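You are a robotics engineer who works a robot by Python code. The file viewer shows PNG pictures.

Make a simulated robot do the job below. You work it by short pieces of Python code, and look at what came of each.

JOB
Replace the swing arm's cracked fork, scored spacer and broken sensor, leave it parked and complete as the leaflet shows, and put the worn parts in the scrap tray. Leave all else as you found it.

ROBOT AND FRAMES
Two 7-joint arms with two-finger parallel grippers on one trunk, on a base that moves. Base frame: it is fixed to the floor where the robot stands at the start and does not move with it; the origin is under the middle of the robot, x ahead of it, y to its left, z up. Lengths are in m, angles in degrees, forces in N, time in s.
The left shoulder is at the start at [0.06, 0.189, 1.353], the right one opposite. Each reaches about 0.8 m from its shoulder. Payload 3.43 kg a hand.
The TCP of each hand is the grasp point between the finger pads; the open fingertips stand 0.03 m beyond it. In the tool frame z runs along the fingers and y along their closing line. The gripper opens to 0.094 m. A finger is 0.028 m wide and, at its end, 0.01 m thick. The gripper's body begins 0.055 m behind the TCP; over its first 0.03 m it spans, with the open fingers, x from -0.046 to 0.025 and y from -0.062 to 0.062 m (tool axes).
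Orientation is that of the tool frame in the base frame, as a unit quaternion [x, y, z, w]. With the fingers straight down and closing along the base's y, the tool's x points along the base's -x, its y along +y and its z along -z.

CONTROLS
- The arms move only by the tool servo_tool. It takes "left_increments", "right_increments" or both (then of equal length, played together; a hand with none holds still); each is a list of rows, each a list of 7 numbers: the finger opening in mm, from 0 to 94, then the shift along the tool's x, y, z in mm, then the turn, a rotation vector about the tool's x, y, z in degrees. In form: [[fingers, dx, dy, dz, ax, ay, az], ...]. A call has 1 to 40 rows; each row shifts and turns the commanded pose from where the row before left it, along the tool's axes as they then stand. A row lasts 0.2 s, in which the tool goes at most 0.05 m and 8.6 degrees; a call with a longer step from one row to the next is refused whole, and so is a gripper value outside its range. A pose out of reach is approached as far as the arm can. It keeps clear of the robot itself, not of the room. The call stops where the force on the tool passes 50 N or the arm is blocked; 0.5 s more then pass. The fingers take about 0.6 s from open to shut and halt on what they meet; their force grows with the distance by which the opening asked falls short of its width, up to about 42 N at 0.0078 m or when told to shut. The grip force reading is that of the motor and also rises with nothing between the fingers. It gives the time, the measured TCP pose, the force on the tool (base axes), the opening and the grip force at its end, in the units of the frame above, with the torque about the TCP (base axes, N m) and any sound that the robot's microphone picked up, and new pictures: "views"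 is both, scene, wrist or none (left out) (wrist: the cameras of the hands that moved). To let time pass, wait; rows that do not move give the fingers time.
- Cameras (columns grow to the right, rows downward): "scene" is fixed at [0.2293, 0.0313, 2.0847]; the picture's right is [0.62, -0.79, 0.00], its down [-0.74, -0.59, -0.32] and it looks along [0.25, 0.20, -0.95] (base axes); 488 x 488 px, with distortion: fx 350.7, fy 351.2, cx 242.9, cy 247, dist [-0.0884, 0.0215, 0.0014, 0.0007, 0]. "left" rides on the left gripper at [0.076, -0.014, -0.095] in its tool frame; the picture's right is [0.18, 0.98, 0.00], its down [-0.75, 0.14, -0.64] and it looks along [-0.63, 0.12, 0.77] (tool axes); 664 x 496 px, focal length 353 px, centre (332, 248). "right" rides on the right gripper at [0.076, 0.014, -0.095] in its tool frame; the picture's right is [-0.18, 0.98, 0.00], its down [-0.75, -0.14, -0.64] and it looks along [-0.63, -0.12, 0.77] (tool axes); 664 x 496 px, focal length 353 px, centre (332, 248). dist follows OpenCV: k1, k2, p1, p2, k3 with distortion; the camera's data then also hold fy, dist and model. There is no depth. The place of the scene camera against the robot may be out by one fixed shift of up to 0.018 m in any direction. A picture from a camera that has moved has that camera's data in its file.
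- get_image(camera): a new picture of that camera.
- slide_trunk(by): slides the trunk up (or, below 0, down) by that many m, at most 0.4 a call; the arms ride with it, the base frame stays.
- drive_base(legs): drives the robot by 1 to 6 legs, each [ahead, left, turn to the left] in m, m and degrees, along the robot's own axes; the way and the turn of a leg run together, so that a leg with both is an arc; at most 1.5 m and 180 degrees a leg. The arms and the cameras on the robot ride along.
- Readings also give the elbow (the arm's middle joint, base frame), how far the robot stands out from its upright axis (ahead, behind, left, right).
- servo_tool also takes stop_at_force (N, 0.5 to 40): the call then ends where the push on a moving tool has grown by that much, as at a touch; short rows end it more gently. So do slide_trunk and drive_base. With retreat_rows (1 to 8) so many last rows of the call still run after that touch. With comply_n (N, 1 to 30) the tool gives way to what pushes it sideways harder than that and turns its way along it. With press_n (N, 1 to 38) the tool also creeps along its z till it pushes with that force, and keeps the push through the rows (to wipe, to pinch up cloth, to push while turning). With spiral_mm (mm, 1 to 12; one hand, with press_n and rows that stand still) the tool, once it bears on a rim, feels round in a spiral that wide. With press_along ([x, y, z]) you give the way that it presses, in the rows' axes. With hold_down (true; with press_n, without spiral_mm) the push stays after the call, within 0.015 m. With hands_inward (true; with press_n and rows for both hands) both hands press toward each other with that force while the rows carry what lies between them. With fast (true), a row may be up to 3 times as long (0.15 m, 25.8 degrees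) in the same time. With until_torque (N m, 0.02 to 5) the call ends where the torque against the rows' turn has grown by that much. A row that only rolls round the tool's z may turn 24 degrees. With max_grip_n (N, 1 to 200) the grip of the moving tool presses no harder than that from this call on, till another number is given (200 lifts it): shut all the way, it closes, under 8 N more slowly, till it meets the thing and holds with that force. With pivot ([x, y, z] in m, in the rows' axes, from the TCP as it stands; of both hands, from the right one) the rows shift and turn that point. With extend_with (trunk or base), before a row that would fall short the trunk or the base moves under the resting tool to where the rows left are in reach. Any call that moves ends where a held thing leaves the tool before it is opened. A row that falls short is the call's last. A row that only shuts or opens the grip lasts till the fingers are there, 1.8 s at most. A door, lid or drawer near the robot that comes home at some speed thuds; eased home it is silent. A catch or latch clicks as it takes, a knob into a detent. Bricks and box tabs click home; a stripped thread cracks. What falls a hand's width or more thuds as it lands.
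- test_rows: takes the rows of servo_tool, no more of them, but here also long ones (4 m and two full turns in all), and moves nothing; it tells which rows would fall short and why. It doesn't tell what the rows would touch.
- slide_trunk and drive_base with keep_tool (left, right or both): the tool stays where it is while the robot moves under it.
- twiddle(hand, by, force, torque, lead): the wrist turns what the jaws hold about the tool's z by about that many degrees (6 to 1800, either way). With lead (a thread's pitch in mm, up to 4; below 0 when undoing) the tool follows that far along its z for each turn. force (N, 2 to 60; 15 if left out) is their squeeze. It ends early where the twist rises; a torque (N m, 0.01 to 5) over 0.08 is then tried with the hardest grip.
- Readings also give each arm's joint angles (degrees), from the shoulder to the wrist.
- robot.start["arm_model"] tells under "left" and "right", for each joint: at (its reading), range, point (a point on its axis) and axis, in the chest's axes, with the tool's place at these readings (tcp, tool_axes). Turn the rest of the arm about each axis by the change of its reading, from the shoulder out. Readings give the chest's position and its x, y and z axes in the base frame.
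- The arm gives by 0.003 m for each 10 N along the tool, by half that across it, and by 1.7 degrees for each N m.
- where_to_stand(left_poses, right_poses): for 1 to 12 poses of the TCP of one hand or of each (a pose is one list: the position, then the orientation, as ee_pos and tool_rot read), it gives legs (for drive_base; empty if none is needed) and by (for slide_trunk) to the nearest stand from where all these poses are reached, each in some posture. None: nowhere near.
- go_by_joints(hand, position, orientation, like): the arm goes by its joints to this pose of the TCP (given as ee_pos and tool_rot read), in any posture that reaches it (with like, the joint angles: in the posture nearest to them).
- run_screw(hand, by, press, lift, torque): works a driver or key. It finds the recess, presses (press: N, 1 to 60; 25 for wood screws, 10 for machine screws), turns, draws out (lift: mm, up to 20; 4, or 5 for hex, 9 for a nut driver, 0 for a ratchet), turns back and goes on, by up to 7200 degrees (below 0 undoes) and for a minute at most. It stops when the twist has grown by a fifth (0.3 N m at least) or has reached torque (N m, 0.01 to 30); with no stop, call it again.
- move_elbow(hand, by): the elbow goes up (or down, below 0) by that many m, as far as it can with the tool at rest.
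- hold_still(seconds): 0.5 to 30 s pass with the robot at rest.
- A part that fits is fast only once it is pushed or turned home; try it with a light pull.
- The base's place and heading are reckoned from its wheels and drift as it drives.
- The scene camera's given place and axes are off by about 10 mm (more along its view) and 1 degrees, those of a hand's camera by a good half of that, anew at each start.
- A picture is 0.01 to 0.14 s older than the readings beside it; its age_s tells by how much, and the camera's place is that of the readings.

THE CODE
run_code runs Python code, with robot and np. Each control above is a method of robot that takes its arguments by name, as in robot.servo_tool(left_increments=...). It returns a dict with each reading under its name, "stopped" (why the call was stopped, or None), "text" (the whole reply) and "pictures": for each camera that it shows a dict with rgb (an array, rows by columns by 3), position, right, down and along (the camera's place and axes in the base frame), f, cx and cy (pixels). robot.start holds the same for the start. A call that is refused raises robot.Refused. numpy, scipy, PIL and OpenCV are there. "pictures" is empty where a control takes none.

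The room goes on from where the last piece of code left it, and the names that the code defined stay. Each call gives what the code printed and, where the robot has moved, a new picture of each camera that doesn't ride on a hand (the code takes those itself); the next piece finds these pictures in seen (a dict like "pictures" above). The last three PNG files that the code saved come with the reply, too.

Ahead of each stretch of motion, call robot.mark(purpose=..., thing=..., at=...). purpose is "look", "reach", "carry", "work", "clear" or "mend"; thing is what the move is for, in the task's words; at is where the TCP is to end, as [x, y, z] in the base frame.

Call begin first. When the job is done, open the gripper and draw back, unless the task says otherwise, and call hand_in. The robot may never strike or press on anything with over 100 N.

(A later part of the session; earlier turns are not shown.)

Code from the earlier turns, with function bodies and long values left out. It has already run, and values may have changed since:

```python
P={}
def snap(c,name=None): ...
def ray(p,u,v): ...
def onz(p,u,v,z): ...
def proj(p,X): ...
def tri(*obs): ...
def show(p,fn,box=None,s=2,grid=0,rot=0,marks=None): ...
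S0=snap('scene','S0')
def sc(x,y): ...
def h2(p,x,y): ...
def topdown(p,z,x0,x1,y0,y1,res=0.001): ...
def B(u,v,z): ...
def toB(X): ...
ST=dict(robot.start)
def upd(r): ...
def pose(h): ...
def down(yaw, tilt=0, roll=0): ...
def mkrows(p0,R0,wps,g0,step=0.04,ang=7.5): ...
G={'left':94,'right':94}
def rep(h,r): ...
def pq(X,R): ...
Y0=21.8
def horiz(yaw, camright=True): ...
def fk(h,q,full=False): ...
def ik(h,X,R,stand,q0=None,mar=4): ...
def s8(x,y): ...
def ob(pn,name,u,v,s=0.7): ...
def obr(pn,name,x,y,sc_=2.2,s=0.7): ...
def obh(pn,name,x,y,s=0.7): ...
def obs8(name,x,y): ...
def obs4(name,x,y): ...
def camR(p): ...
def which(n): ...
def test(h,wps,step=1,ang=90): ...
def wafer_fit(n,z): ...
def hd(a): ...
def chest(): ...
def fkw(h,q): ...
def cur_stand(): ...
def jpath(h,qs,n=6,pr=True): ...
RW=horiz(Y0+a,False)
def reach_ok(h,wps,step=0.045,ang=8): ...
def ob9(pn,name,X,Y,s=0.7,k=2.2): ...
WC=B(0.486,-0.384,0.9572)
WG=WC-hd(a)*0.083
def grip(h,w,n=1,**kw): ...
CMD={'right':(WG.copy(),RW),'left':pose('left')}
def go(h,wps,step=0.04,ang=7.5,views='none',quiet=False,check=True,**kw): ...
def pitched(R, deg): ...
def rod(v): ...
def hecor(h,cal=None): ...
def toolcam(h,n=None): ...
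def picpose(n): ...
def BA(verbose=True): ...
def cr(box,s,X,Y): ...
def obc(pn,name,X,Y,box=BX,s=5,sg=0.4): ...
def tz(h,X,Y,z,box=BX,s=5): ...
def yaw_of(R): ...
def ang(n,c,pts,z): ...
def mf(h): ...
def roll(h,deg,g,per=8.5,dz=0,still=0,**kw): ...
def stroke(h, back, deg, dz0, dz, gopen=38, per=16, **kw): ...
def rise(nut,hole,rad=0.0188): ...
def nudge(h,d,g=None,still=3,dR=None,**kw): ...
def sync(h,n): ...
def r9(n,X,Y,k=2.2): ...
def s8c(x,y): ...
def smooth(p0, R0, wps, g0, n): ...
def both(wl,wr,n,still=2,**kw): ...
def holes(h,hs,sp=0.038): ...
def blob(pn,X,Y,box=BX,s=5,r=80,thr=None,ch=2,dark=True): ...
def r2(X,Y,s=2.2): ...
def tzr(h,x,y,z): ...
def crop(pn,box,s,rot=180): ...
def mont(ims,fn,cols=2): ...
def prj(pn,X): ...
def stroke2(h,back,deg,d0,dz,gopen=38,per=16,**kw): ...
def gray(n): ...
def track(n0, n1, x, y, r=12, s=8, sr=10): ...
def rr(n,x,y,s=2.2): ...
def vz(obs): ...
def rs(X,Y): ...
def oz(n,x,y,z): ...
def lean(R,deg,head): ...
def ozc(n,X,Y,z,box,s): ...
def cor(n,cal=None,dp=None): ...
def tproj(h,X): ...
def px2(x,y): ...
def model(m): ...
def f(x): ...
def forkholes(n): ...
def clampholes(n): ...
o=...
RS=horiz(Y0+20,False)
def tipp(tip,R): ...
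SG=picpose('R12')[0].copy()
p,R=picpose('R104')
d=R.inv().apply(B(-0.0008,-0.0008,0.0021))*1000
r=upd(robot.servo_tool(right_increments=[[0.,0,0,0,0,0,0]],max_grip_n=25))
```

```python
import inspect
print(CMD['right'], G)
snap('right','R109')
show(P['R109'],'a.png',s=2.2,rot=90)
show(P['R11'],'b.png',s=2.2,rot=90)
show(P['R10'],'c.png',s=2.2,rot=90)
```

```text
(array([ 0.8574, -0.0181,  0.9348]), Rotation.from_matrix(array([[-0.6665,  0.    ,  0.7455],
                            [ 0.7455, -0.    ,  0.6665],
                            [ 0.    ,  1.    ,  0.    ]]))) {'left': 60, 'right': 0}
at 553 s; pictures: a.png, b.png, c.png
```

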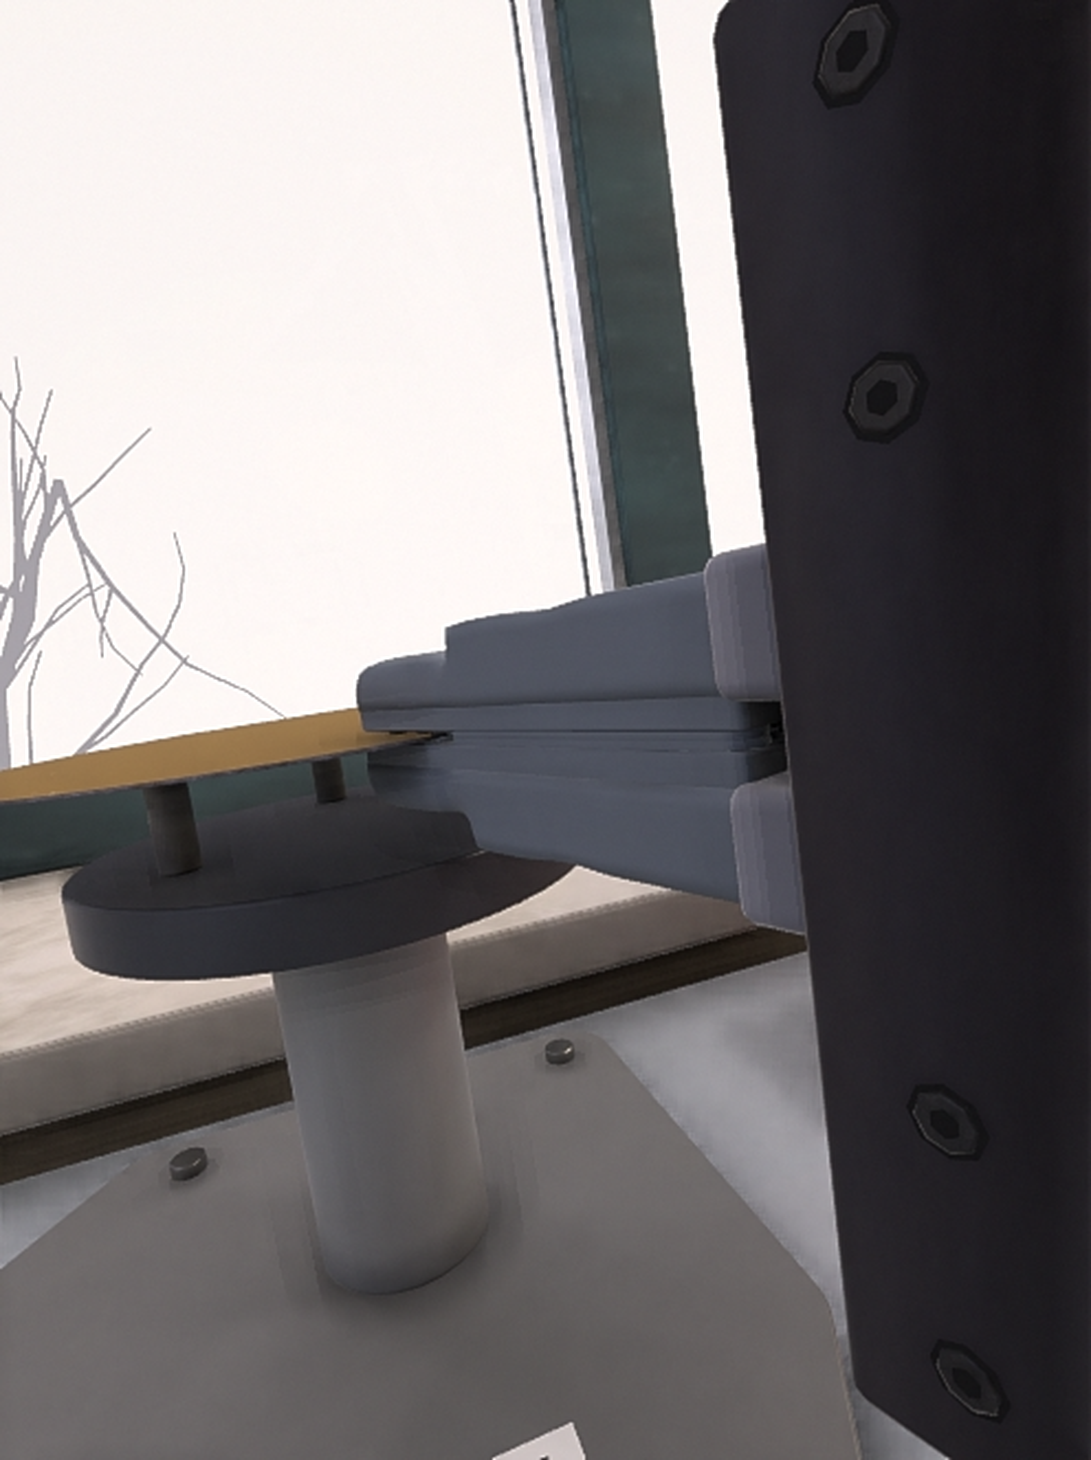

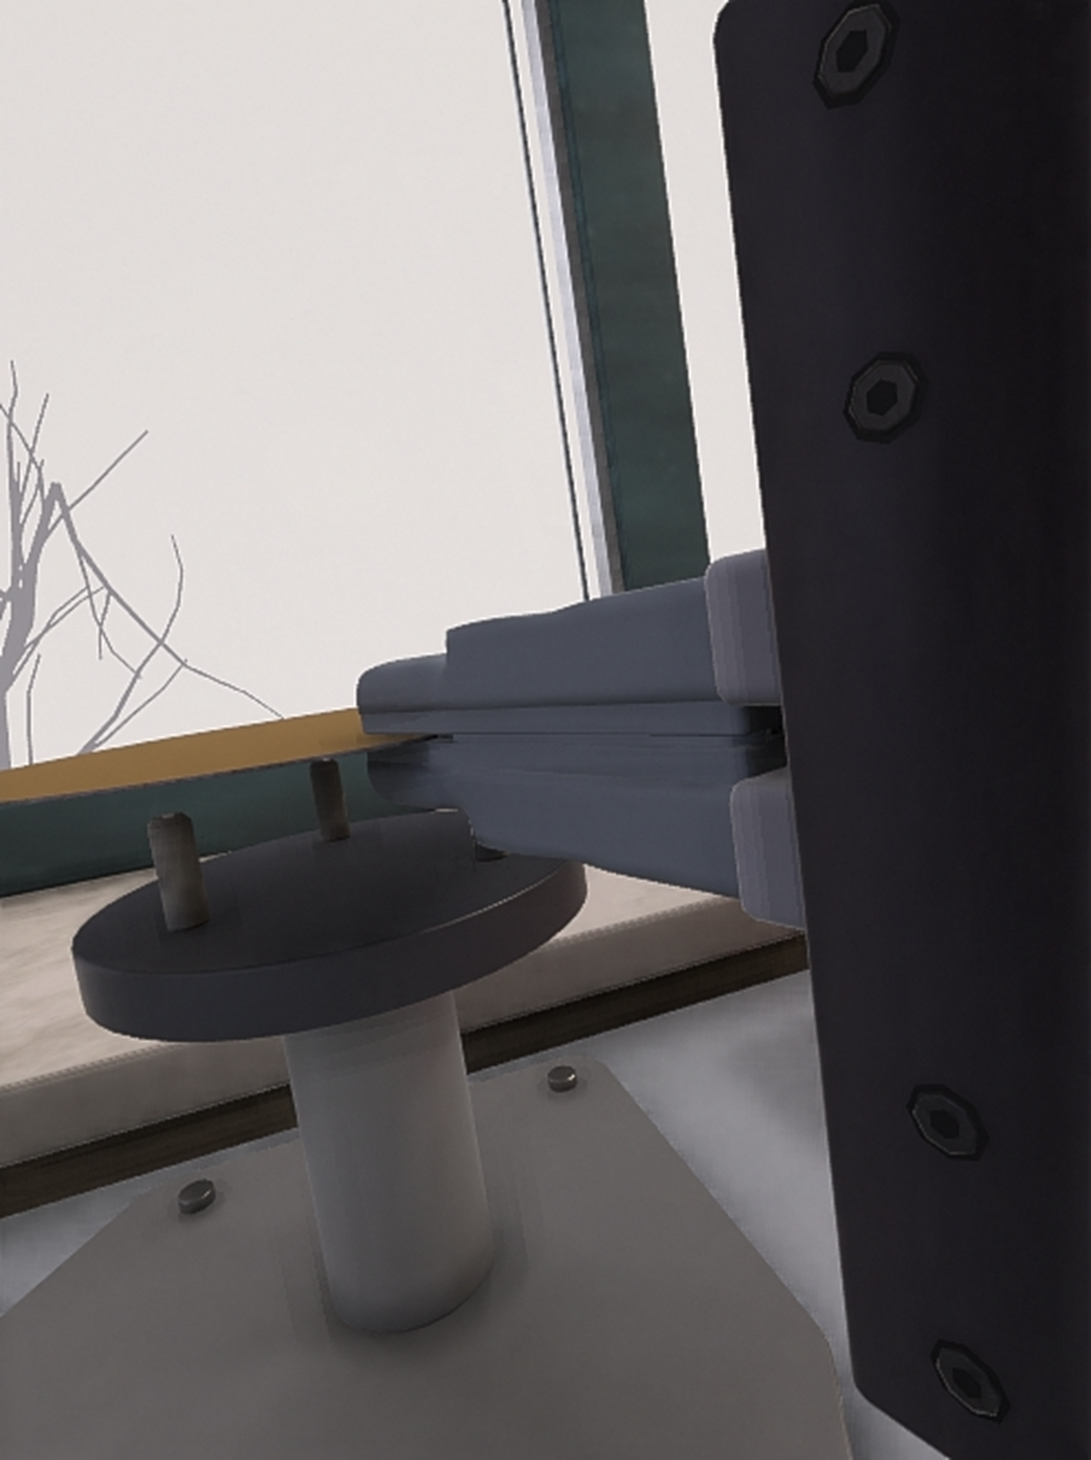

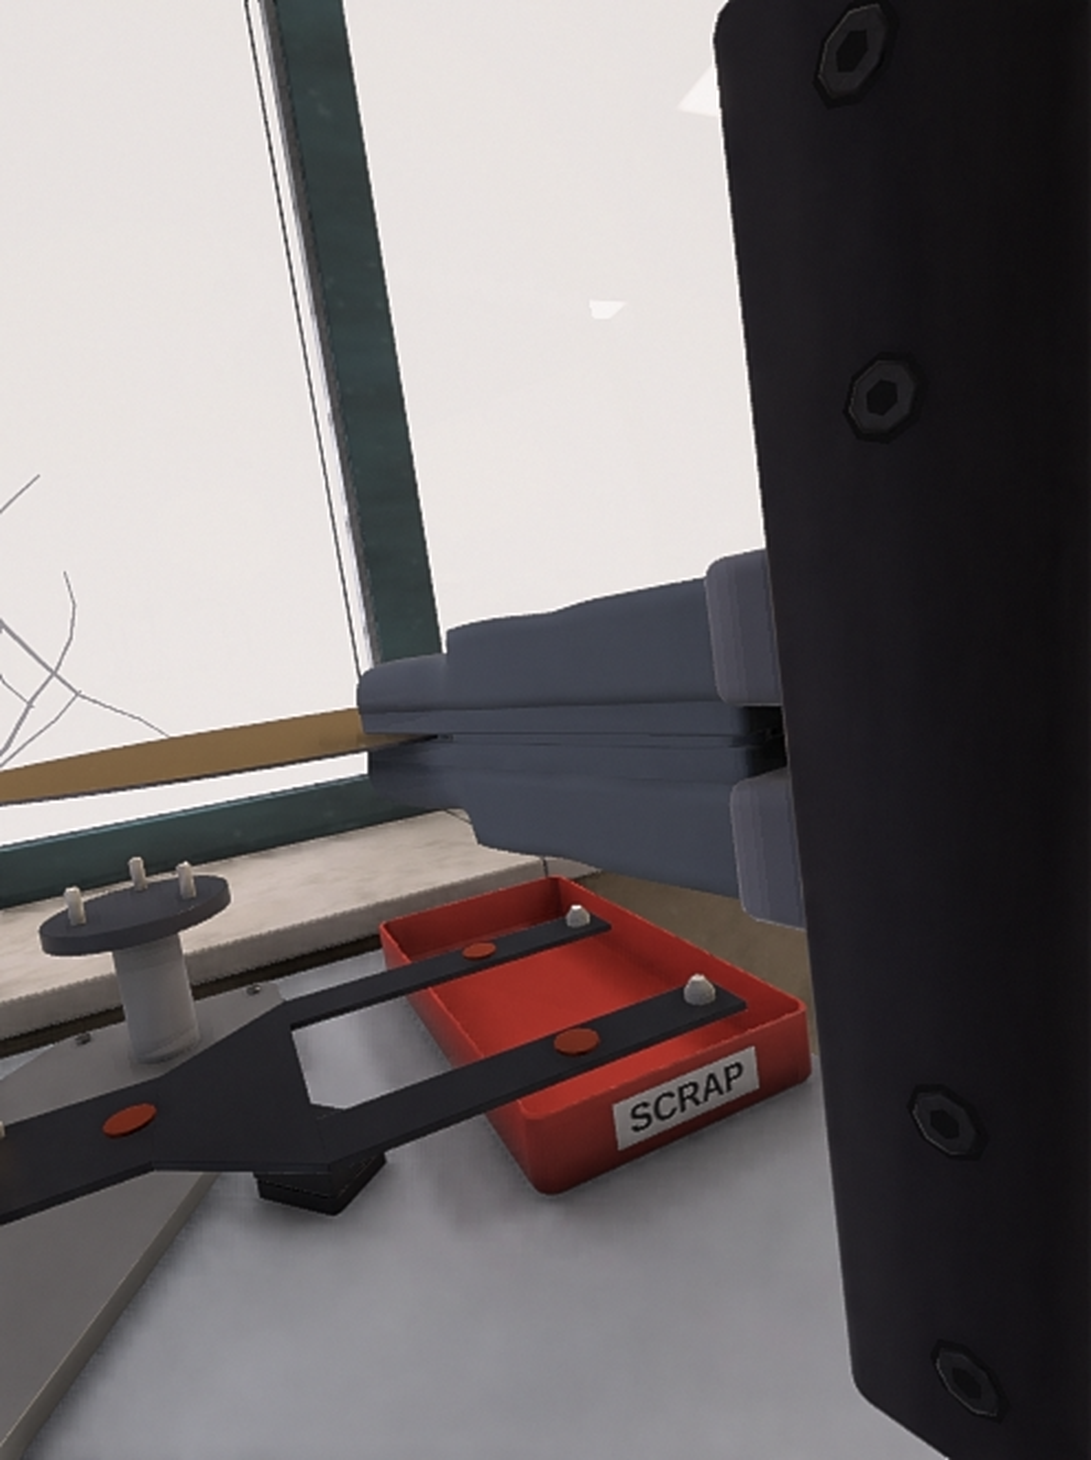

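```python
for nm,(X,Y) in dict(sBB=(188,1163),sBR=(560,1050),pLb=(179,871),pBb=(330,799)).items():
    ob9('R106',nm,X,Y)
BA(False)
p,R=picpose('R106'); print('R106',toB(p),(R*RS.inv()).as_rotvec(degrees=True))
p12,R12_=picpose('R12'); print('R12',toB(p12),(R12_*RS.inv()).as_rotvec(degrees=True))
p9,R9_=picpose('R9'); print('R9',toB(p9),(R9_*RW.inv()).as_rotvec(degrees=True))
p10,R10_=picpose('R10'); print('R10',toB(p10),(R10_*RW.inv()).as_rotvec(degrees=True))
sync('right','R106')
print(toB(SG),toB(WG),toB(WC))
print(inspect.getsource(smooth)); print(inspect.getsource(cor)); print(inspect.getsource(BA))
```

```text
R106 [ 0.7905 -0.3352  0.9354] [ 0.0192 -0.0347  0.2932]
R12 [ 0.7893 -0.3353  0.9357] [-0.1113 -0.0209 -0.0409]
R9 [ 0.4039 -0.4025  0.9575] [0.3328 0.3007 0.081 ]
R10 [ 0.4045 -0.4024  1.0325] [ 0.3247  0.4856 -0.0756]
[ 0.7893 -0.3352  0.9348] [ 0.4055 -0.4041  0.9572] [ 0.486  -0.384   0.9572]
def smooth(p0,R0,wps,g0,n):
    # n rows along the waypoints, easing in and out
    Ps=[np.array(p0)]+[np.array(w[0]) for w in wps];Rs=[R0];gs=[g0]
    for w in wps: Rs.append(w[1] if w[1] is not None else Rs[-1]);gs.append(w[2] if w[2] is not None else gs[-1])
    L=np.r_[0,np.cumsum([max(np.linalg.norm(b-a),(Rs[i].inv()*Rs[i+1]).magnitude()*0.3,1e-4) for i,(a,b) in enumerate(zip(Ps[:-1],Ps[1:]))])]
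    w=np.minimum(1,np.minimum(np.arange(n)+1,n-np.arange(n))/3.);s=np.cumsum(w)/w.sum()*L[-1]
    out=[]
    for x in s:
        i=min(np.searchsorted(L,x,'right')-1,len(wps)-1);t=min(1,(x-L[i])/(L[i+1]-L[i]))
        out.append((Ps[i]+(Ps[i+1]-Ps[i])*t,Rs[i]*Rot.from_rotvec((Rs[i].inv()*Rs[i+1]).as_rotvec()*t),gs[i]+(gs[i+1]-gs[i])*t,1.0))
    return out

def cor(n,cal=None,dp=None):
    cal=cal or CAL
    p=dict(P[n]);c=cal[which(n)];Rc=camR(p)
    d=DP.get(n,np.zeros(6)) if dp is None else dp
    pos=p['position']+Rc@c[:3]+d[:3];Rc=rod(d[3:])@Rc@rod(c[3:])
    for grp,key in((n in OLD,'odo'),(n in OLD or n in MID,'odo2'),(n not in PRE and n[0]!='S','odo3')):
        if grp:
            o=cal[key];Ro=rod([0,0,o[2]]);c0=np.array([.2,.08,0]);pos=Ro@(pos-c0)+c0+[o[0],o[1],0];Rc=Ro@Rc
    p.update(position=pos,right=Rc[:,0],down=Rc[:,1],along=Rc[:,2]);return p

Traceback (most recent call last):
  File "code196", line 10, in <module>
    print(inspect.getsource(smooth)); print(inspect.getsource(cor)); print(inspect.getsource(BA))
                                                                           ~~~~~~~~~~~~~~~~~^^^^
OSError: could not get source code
at 553 s; pictures: none, as the robot has not moved
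```

```python
p0,R0_=CMD['right']
RN=horiz(Y0+12,False)
WN=B(0.3965,-0.400,0.9575)
up=lambda z:np.array([0,0,z])
wps=[(p0+up(0.012),R0_,0,0.006),(p0+B(-0.008,0,0.06),R0_,0,0.02),(p0+B(-0.05,-0.01,0.098),R0_,0,0.025),(WN+up(0.075),RN,0,0.03)]
rows=mkrows(p0,R0_,wps,0,0.04,7.5);print(len(rows))
print(robot.test_rows(right_increments=rows)['text'])
wps2=wps+[(WN,RN,0,0.02),(WN-RN.apply([0,0,0.06]),RN,16,0.02)]
rows=mkrows(p0,R0_,wps2,0,0.04,7.5);print(len(rows))
print(robot.test_rows(right_increments=rows)['text'])
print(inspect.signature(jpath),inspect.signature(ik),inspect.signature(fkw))
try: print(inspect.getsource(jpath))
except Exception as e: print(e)
```

```text
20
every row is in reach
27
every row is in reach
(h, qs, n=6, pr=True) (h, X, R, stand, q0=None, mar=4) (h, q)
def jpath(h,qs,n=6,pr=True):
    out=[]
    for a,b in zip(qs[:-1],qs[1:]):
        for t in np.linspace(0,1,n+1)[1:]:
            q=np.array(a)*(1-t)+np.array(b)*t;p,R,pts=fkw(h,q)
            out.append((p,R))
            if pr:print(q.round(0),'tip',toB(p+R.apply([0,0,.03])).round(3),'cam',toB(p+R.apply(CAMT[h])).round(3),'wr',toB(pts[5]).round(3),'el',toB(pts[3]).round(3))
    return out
at 553 s; pictures: scene
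```

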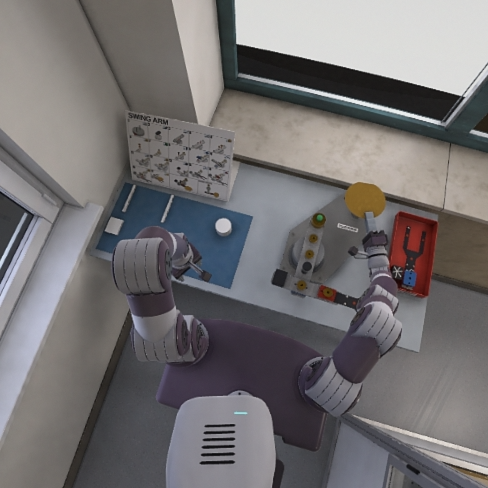

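```python
robot.mark(purpose='carry',thing='wafer',at=[float(x) for x in WN])
r=go('right',[(p0+up(0.003),R0_,0,0.003),(p0+up(0.012),R0_,0,0.0045)])
snap('right','R110')
a=crop('R110',(250,380,380,496) if False else None,2.2,90) if False else None
show(P['R110'],'a.png',s=2.2,rot=90)
from PIL import Image
def r9(n,box,k=3):
    im=Image.fromarray(P[n]['rgb']).resize((int(664*2.2),int(496*2.2)),Image.BICUBIC).rotate(90,expand=True).crop(box)
    return im.resize((im.width*k,im.height*k),Image.BICUBIC)
ims=[r9(n,(0,680,520,860)) for n in('R110','R11','R109')]
W=Image.new('RGB',(ims[0].width,sum(i.height for i in ims)))
for i,m in enumerate(ims):W.paste(m,(0,i*m.height))
W.save('b.png')
```

```text
right stop: None | B [ 0.7916 -0.3361  0.9488] F [1.1, 0.1, 0.0] T [0.02, 0.03, -0.01] w 0.0003 gf 4.4
    ["right joints allow a turn about the tool's z of: [60.0, -280.0]", 'stops so far: 1']
    meas-target mm [ 1.0889 -0.9321  1.3704] deg [-0.09 -0.11 -0.  ]
at 554 s; pictures: scene, a.png, b.png
```

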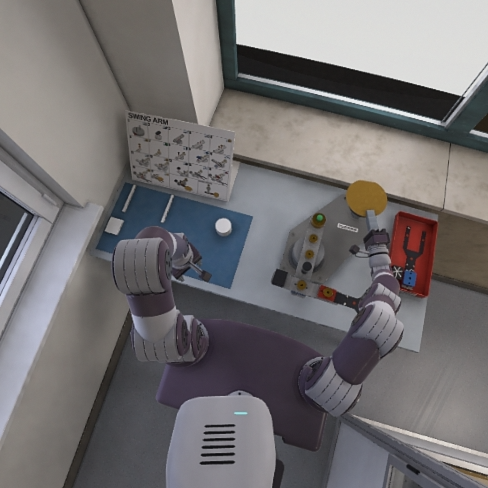

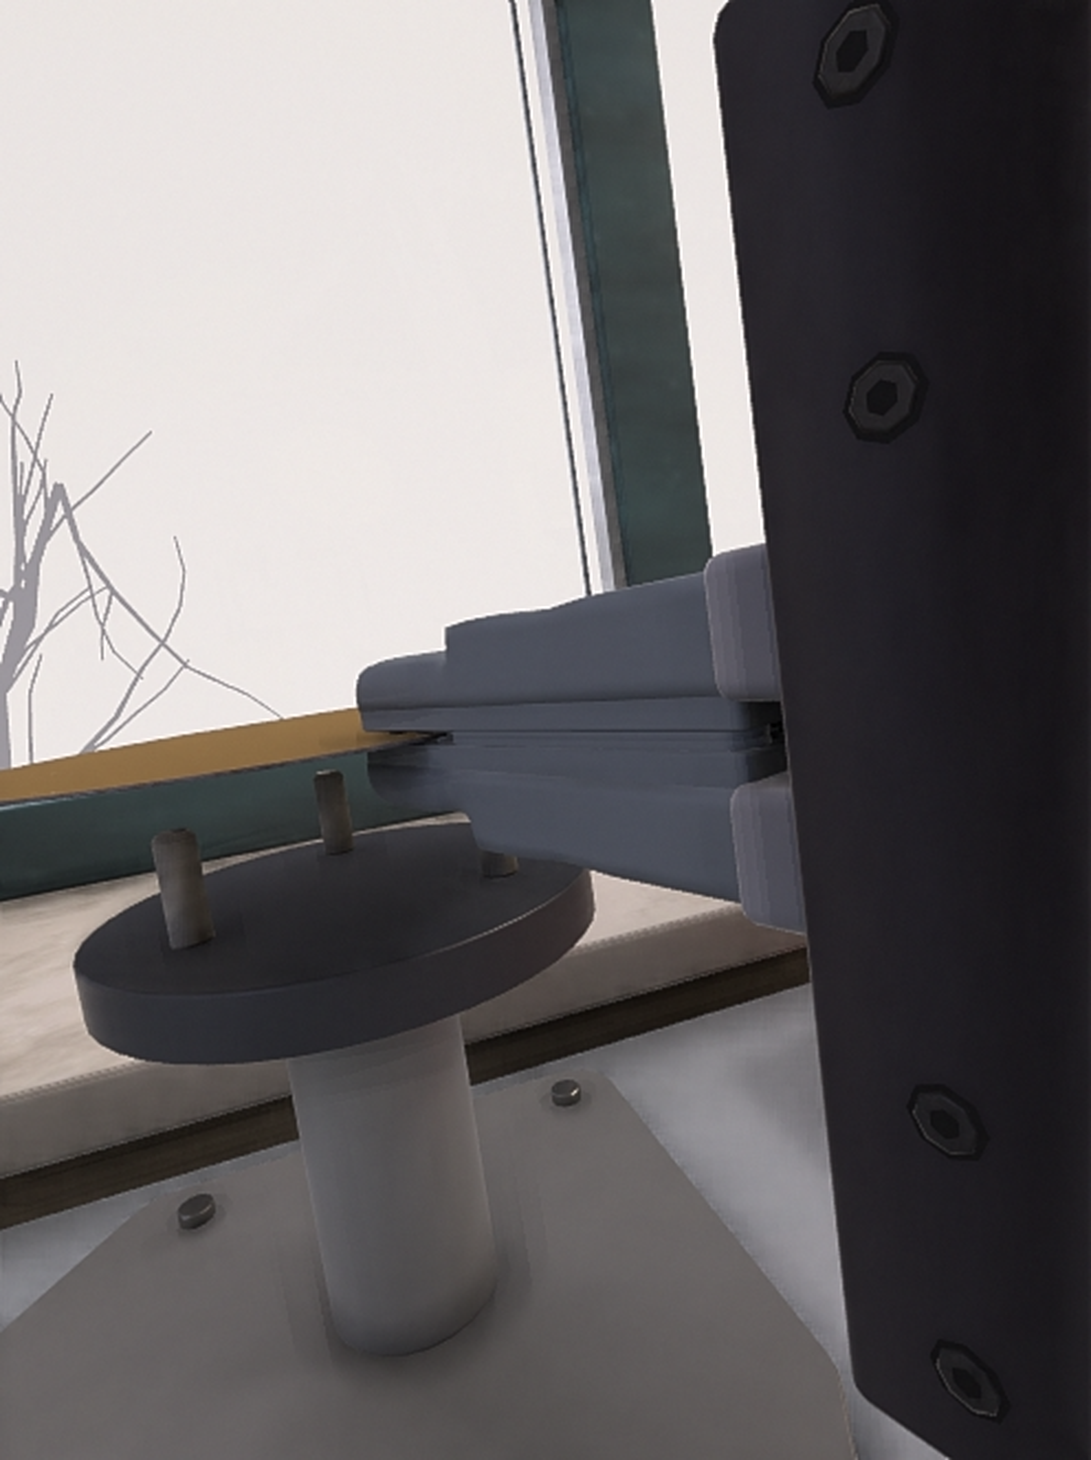

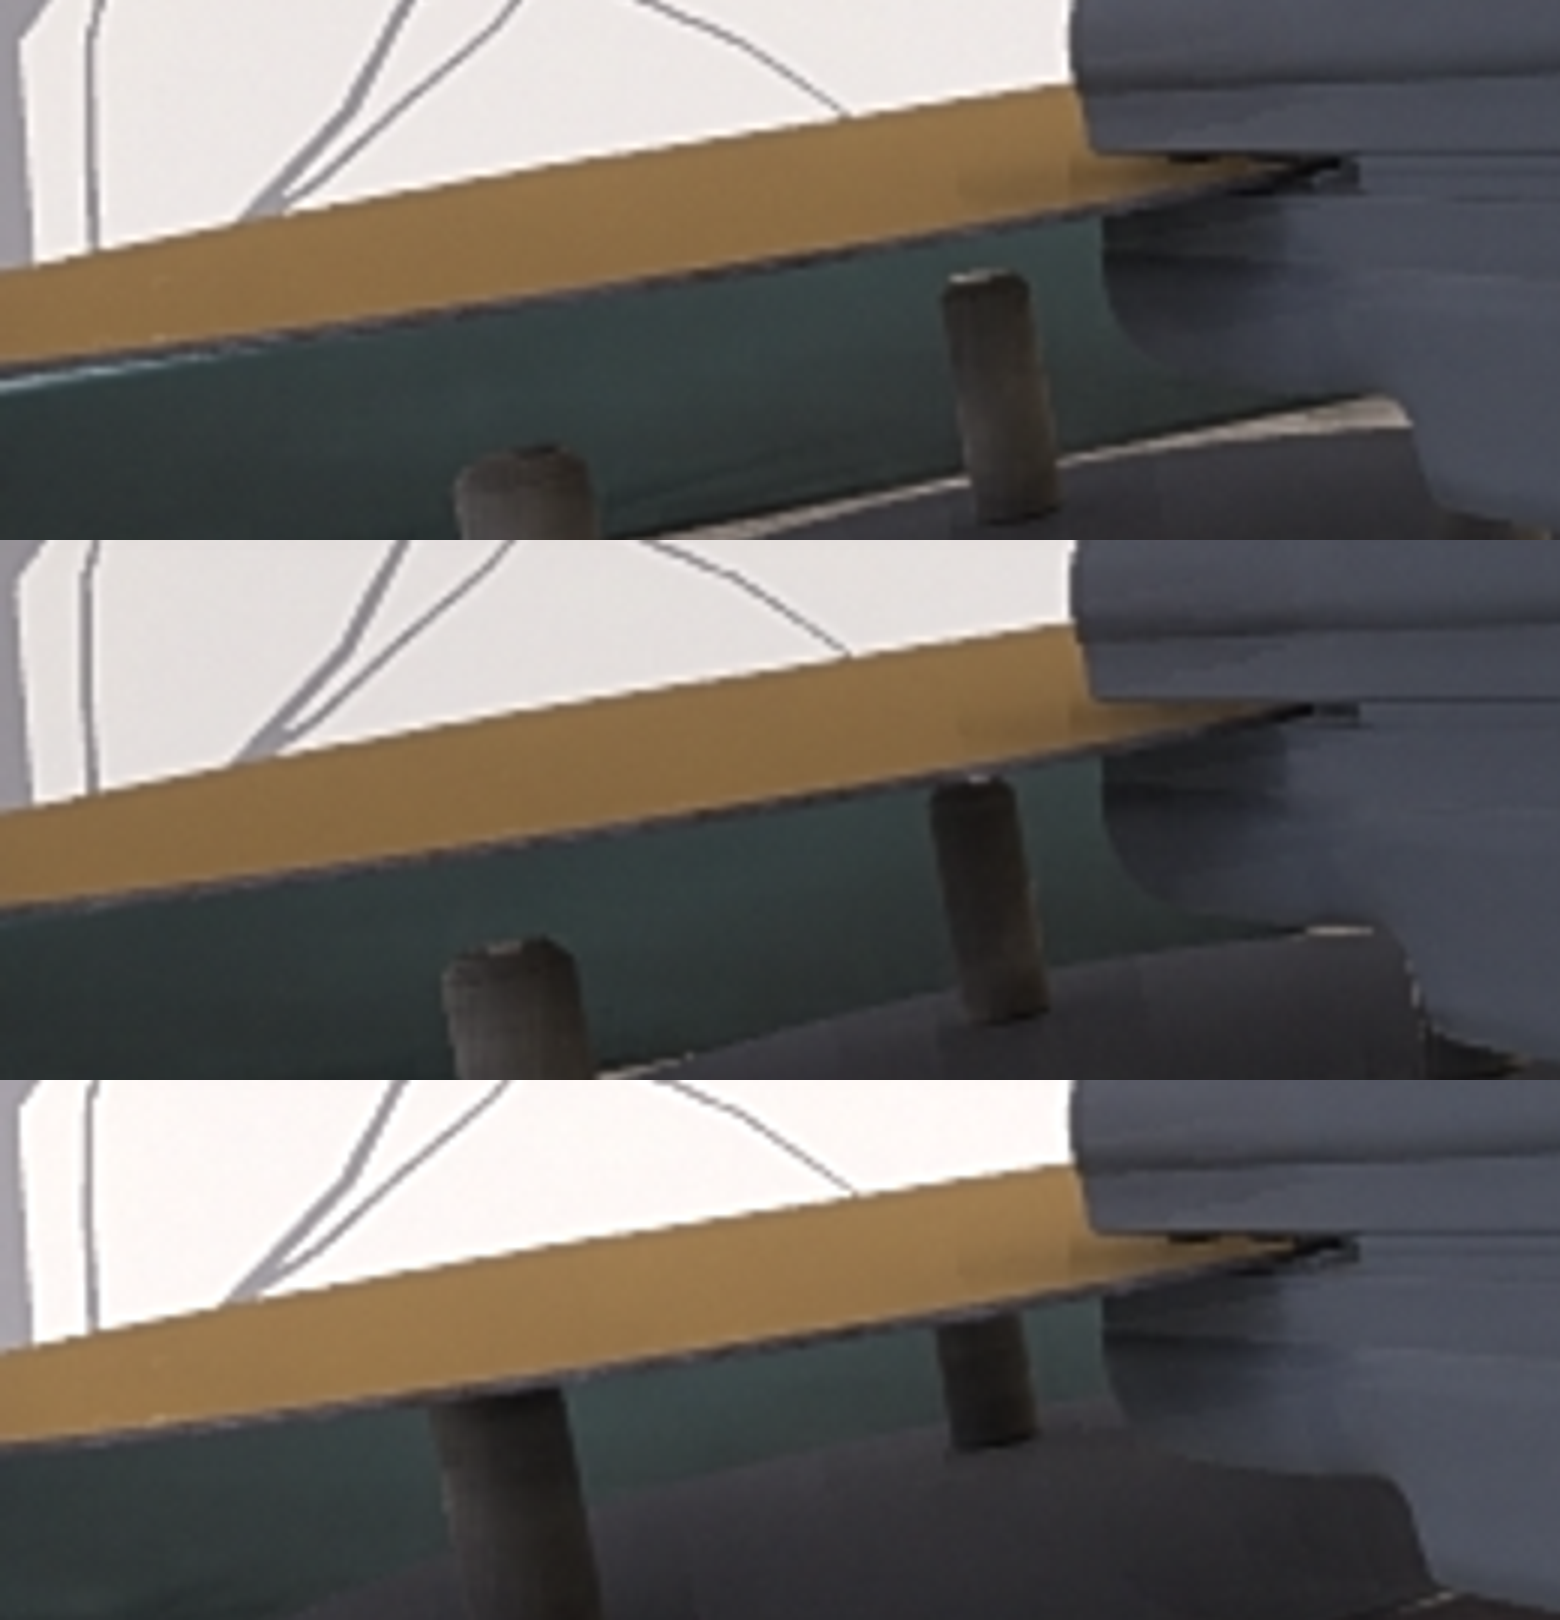

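```python
q=np.array(ST['right_joint angles'],float)
st=cur_stand()
path=smooth(CMD['right'][0],R0_,[(p0+B(-0.008,0,0.06),R0_,0),(p0+B(-0.05,-0.01,0.098),R0_,0),(WN+up(0.075),RN,0),(WN,RN,0),(WN-RN.apply([0,0,0.06]),RN,0)],0,24)
for X,R,_,_ in path:
    o=ik('right',X,R,st,q)
    qq=o[0] if isinstance(o,tuple) else o
    q=np.array(qq,float)
    pp,RR,pts=fkw('right',q)
    print(q.round(0),'tcp',toB(pp).round(3),'el',toB(pts[3]).round(3),'wr',toB(pts[5]).round(3))
```

```text
Traceback (most recent call last):
  File "code199", line 8, in <module>
    pp,RR,pts=fkw('right',q)
              ~~~^^^^^^^^^^^
  File "code18", line 5, in fkw
    c,A=chest();p,Rt,pts=fk(h,q,True)
                         ~~^^^^^^^^^^
  File "code10", line 9, in fk
    Ri=cv2.Rodrigues(a*np.radians(q[i]-m['at'][i]))[0]
                                  ~^^^
IndexError: too many indices for array: array is 0-dimensional, but 1 were indexed
at 554 s; pictures: none, as the robot has not moved
```

```python
q=np.array(ST['right_joint angles'],float)
print(o)
for X,R,_,_ in path:
    o=ik('right',X,R,st,q)
    qq=[x for x in o if np.size(x)==7][0]
    q=np.array(qq,float)
    pp,RR,pts=fkw('right',q)
    print(q.round(0),'tcp',toB(pp).round(3),'el',toB(pts[3]).round(3),'wr',toB(pts[5]).round(3))
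```

```text
(np.float64(3.161220267474046e-05), array([ 21.7989,  70.1606,  59.7589,  20.4889, -46.434 , -68.5806, 110.9583]))
[ 22.  70.  60.  20. -46. -69. 111.] tcp [ 0.789 -0.335  0.955] el [ 0.445 -0.345  1.173] wr [ 0.596 -0.406  0.955]
[ 22.  64.  62.  25. -46. -69. 110.] tcp [ 0.786 -0.335  0.973] el [ 0.445 -0.346  1.194] wr [ 0.593 -0.406  0.973]
[ 22.  57.  65.  32. -46. -71. 109.] tcp [ 0.779 -0.336  0.998] el [ 0.445 -0.348  1.223] wr [ 0.586 -0.407  0.998]
[ 24.  48.  72.  34. -48. -72. 109.] tcp [ 0.759 -0.341  1.015] el [ 0.431 -0.35   1.243] wr [ 0.567 -0.412  1.015]
[ 26.  40.  78.  37. -49. -73. 109.] tcp [ 0.739 -0.345  1.032] el [ 0.417 -0.352  1.263] wr [ 0.547 -0.416  1.033]
[ 28.  37.  79.  45. -50. -77. 105.] tcp [ 0.713 -0.349  1.032] el [ 0.41  -0.359  1.275] wr [ 0.52  -0.418  1.033]
[ 31.  34.  79.  51. -51. -80. 102.] tcp [ 0.686 -0.354  1.032] el [ 0.403 -0.366  1.284] wr [ 0.492 -0.42   1.033]
[ 34.  32.  80.  57. -53. -83.  99.] tcp [ 0.66  -0.358  1.032] el [ 0.395 -0.375  1.292] wr [ 0.465 -0.422  1.032]
[ 37.  30.  80.  63. -56. -86.  96.] tcp [ 0.633 -0.362  1.032] el [ 0.386 -0.384  1.297] wr [ 0.438 -0.425  1.032]
[ 41.  29.  80.  68. -59. -88.  92.] tcp [ 0.607 -0.366  1.032] el [ 0.375 -0.395  1.301] wr [ 0.411 -0.427  1.032]
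[ 46.  28.  80.  72. -63. -90.  89.] tcp [ 0.58  -0.371  1.032] el [ 0.362 -0.406  1.303] wr [ 0.384 -0.429  1.032]
[ 51.  28.  81.  75. -67. -91.  86.] tcp [ 0.554 -0.375  1.032] el [ 0.347 -0.418  1.305] wr [ 0.357 -0.431  1.032]
[ 57.  28.  81.  78. -73. -92.  83.] tcp [ 0.527 -0.379  1.032] el [ 0.329 -0.431  1.305] wr [ 0.33  -0.433  1.032]
[ 64.  28.  81.  81. -79. -92.  81.] tcp [ 0.501 -0.383  1.032] el [ 0.307 -0.443  1.305] wr [ 0.303 -0.435  1.032]
[ 71.  28.  81.  82. -86. -91.  79.] tcp [ 0.475 -0.387  1.032] el [ 0.281 -0.454  1.304] wr [ 0.276 -0.437  1.032]
[ 79.  28.  81.  83. -93. -89.  78.] tcp [ 0.448 -0.392  1.032] el [ 0.253 -0.462  1.304] wr [ 0.249 -0.439  1.032]
[  87.   28.   81.   84. -100.  -88.   78.] tcp [ 0.422 -0.396  1.032] el [ 0.222 -0.465  1.304] wr [ 0.222 -0.441  1.032]
[  95.   29.   80.   83. -107.  -86.   78.] tcp [ 0.396 -0.4    1.031] el [ 0.193 -0.465  1.303] wr [ 0.196 -0.443  1.031]
[  95.   37.   79.   78. -107.  -86.   77.] tcp [ 0.396 -0.4    1.004] el [ 0.193 -0.473  1.275] wr [ 0.196 -0.443  1.004]
[  95.   44.   78.   73. -107.  -86.   76.] tcp [ 0.396 -0.4    0.977] el [ 0.192 -0.477  1.248] wr [ 0.196 -0.443  0.978]
[  97.   51.   75.   69. -109.  -85.   76.] tcp [ 0.39  -0.401  0.957] el [ 0.185 -0.48   1.228] wr [ 0.189 -0.444  0.957]
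[ 104.   51.   73.   69. -116.  -84.   78.] tcp [ 0.364 -0.407  0.957] el [ 0.156 -0.479  1.228] wr [ 0.163 -0.449  0.957]
[ 108.   52.   72.   69. -120.  -84.   79.] tcp [ 0.346 -0.411  0.957] el [ 0.138 -0.476  1.229] wr [ 0.146 -0.453  0.957]
[ 110.   52.   71.   69. -122.  -84.   80.] tcp [ 0.337 -0.412  0.957] el [ 0.129 -0.475  1.229] wr [ 0.137 -0.455  0.957]
at 554 s; pictures: none, as the robot has not moved
```

```python
path=smooth(CMD['right'][0],R0_,[(p0+B(-0.008,0,0.06),R0_,0),(p0+B(-0.05,-0.01,0.098),R0_,0),(WN+up(0.075),RN,0)],0,20)
r=go('right',path)
print(ST['right_joint angles'],toB(np.array(ST['right_elbow'])),ST['chest position'])
snap('right','R111')
show(P['R111'],'a.png',s=2.2,rot=90)
```

```text
right stop: None | B [ 0.3964 -0.3989  1.0305] F [-0.2, 0.7, 0.1] T [0.01, 0.03, 0.01] w 0.0003 gf 4.6
    ["right joints allow a turn about the tool's z of: [100.0, -250.0]", 'stops so far: 1']
    meas-target mm [-0.1049  1.0619 -2.    ] deg [ 0.21 -0.3  -0.19]
[94.9, 31.6, 83.5, 76.3, -106.8, -87.1, 79.1] [ 0.1941 -0.4596  1.3023] [0.1661, 0.002, 1.2639]
at 559 s; pictures: scene, a.png
```

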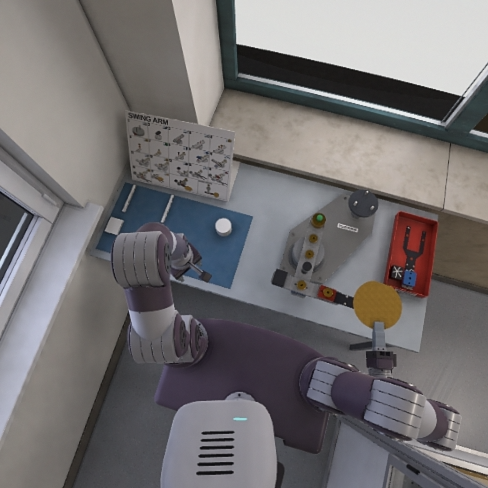

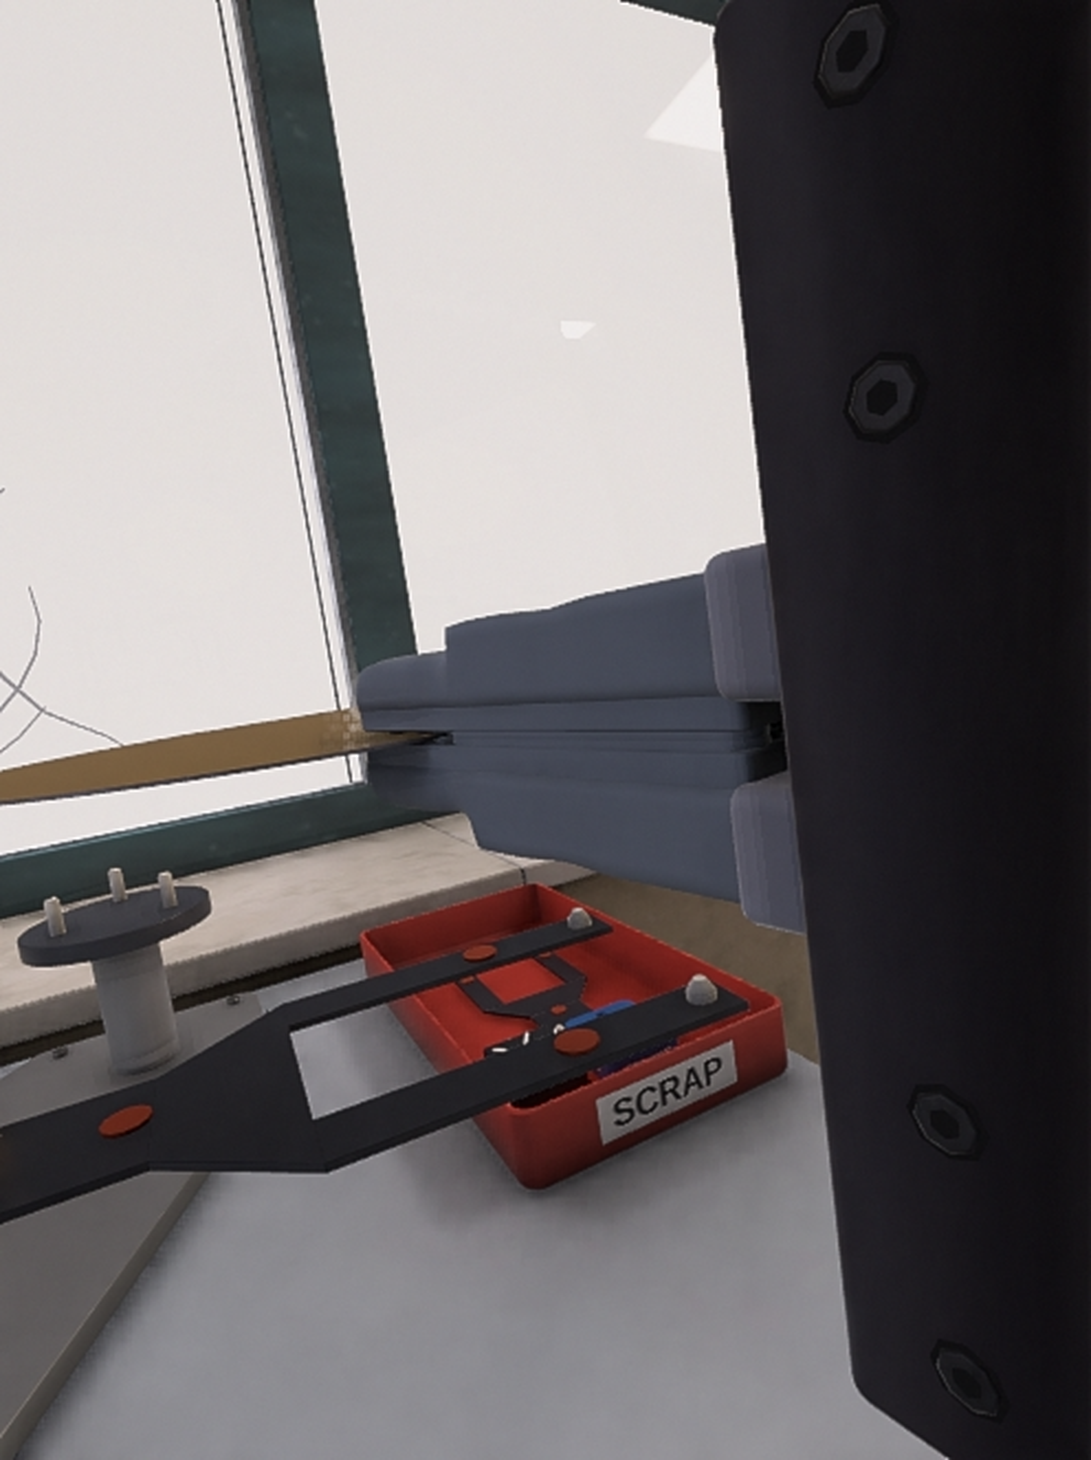

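```python
ims=[r9(n,(0,860,800,1260),2) for n in('R111','R10')]
W=Image.new('RGB',(ims[0].width,sum(i.height for i in ims)))
for i,m in enumerate(ims):W.paste(m,(0,i*m.height))
W.save('b.png')
snap('scene','S23')
print([k for k in P if k[0]=='S'])
def sc(p,box,k):
    im=Image.fromarray(p['rgb']).crop(box);return im.resize((im.width*k,im.height*k),Image.BICUBIC)
a=sc(S0,(250,170,450,370),4);b=sc(P['S23'],(250,170,450,370),4)
W=Image.new('RGB',(1600,800));W.paste(a,(0,0));W.paste(b,(800,0));W.save('c.png')
```

```text
['S0', 'S2', 'S3', 'S4', 'S5', 'S6', 'S20', 'S21', 'S22', 'S23']
at 559 s; pictures: b.png, c.png
```

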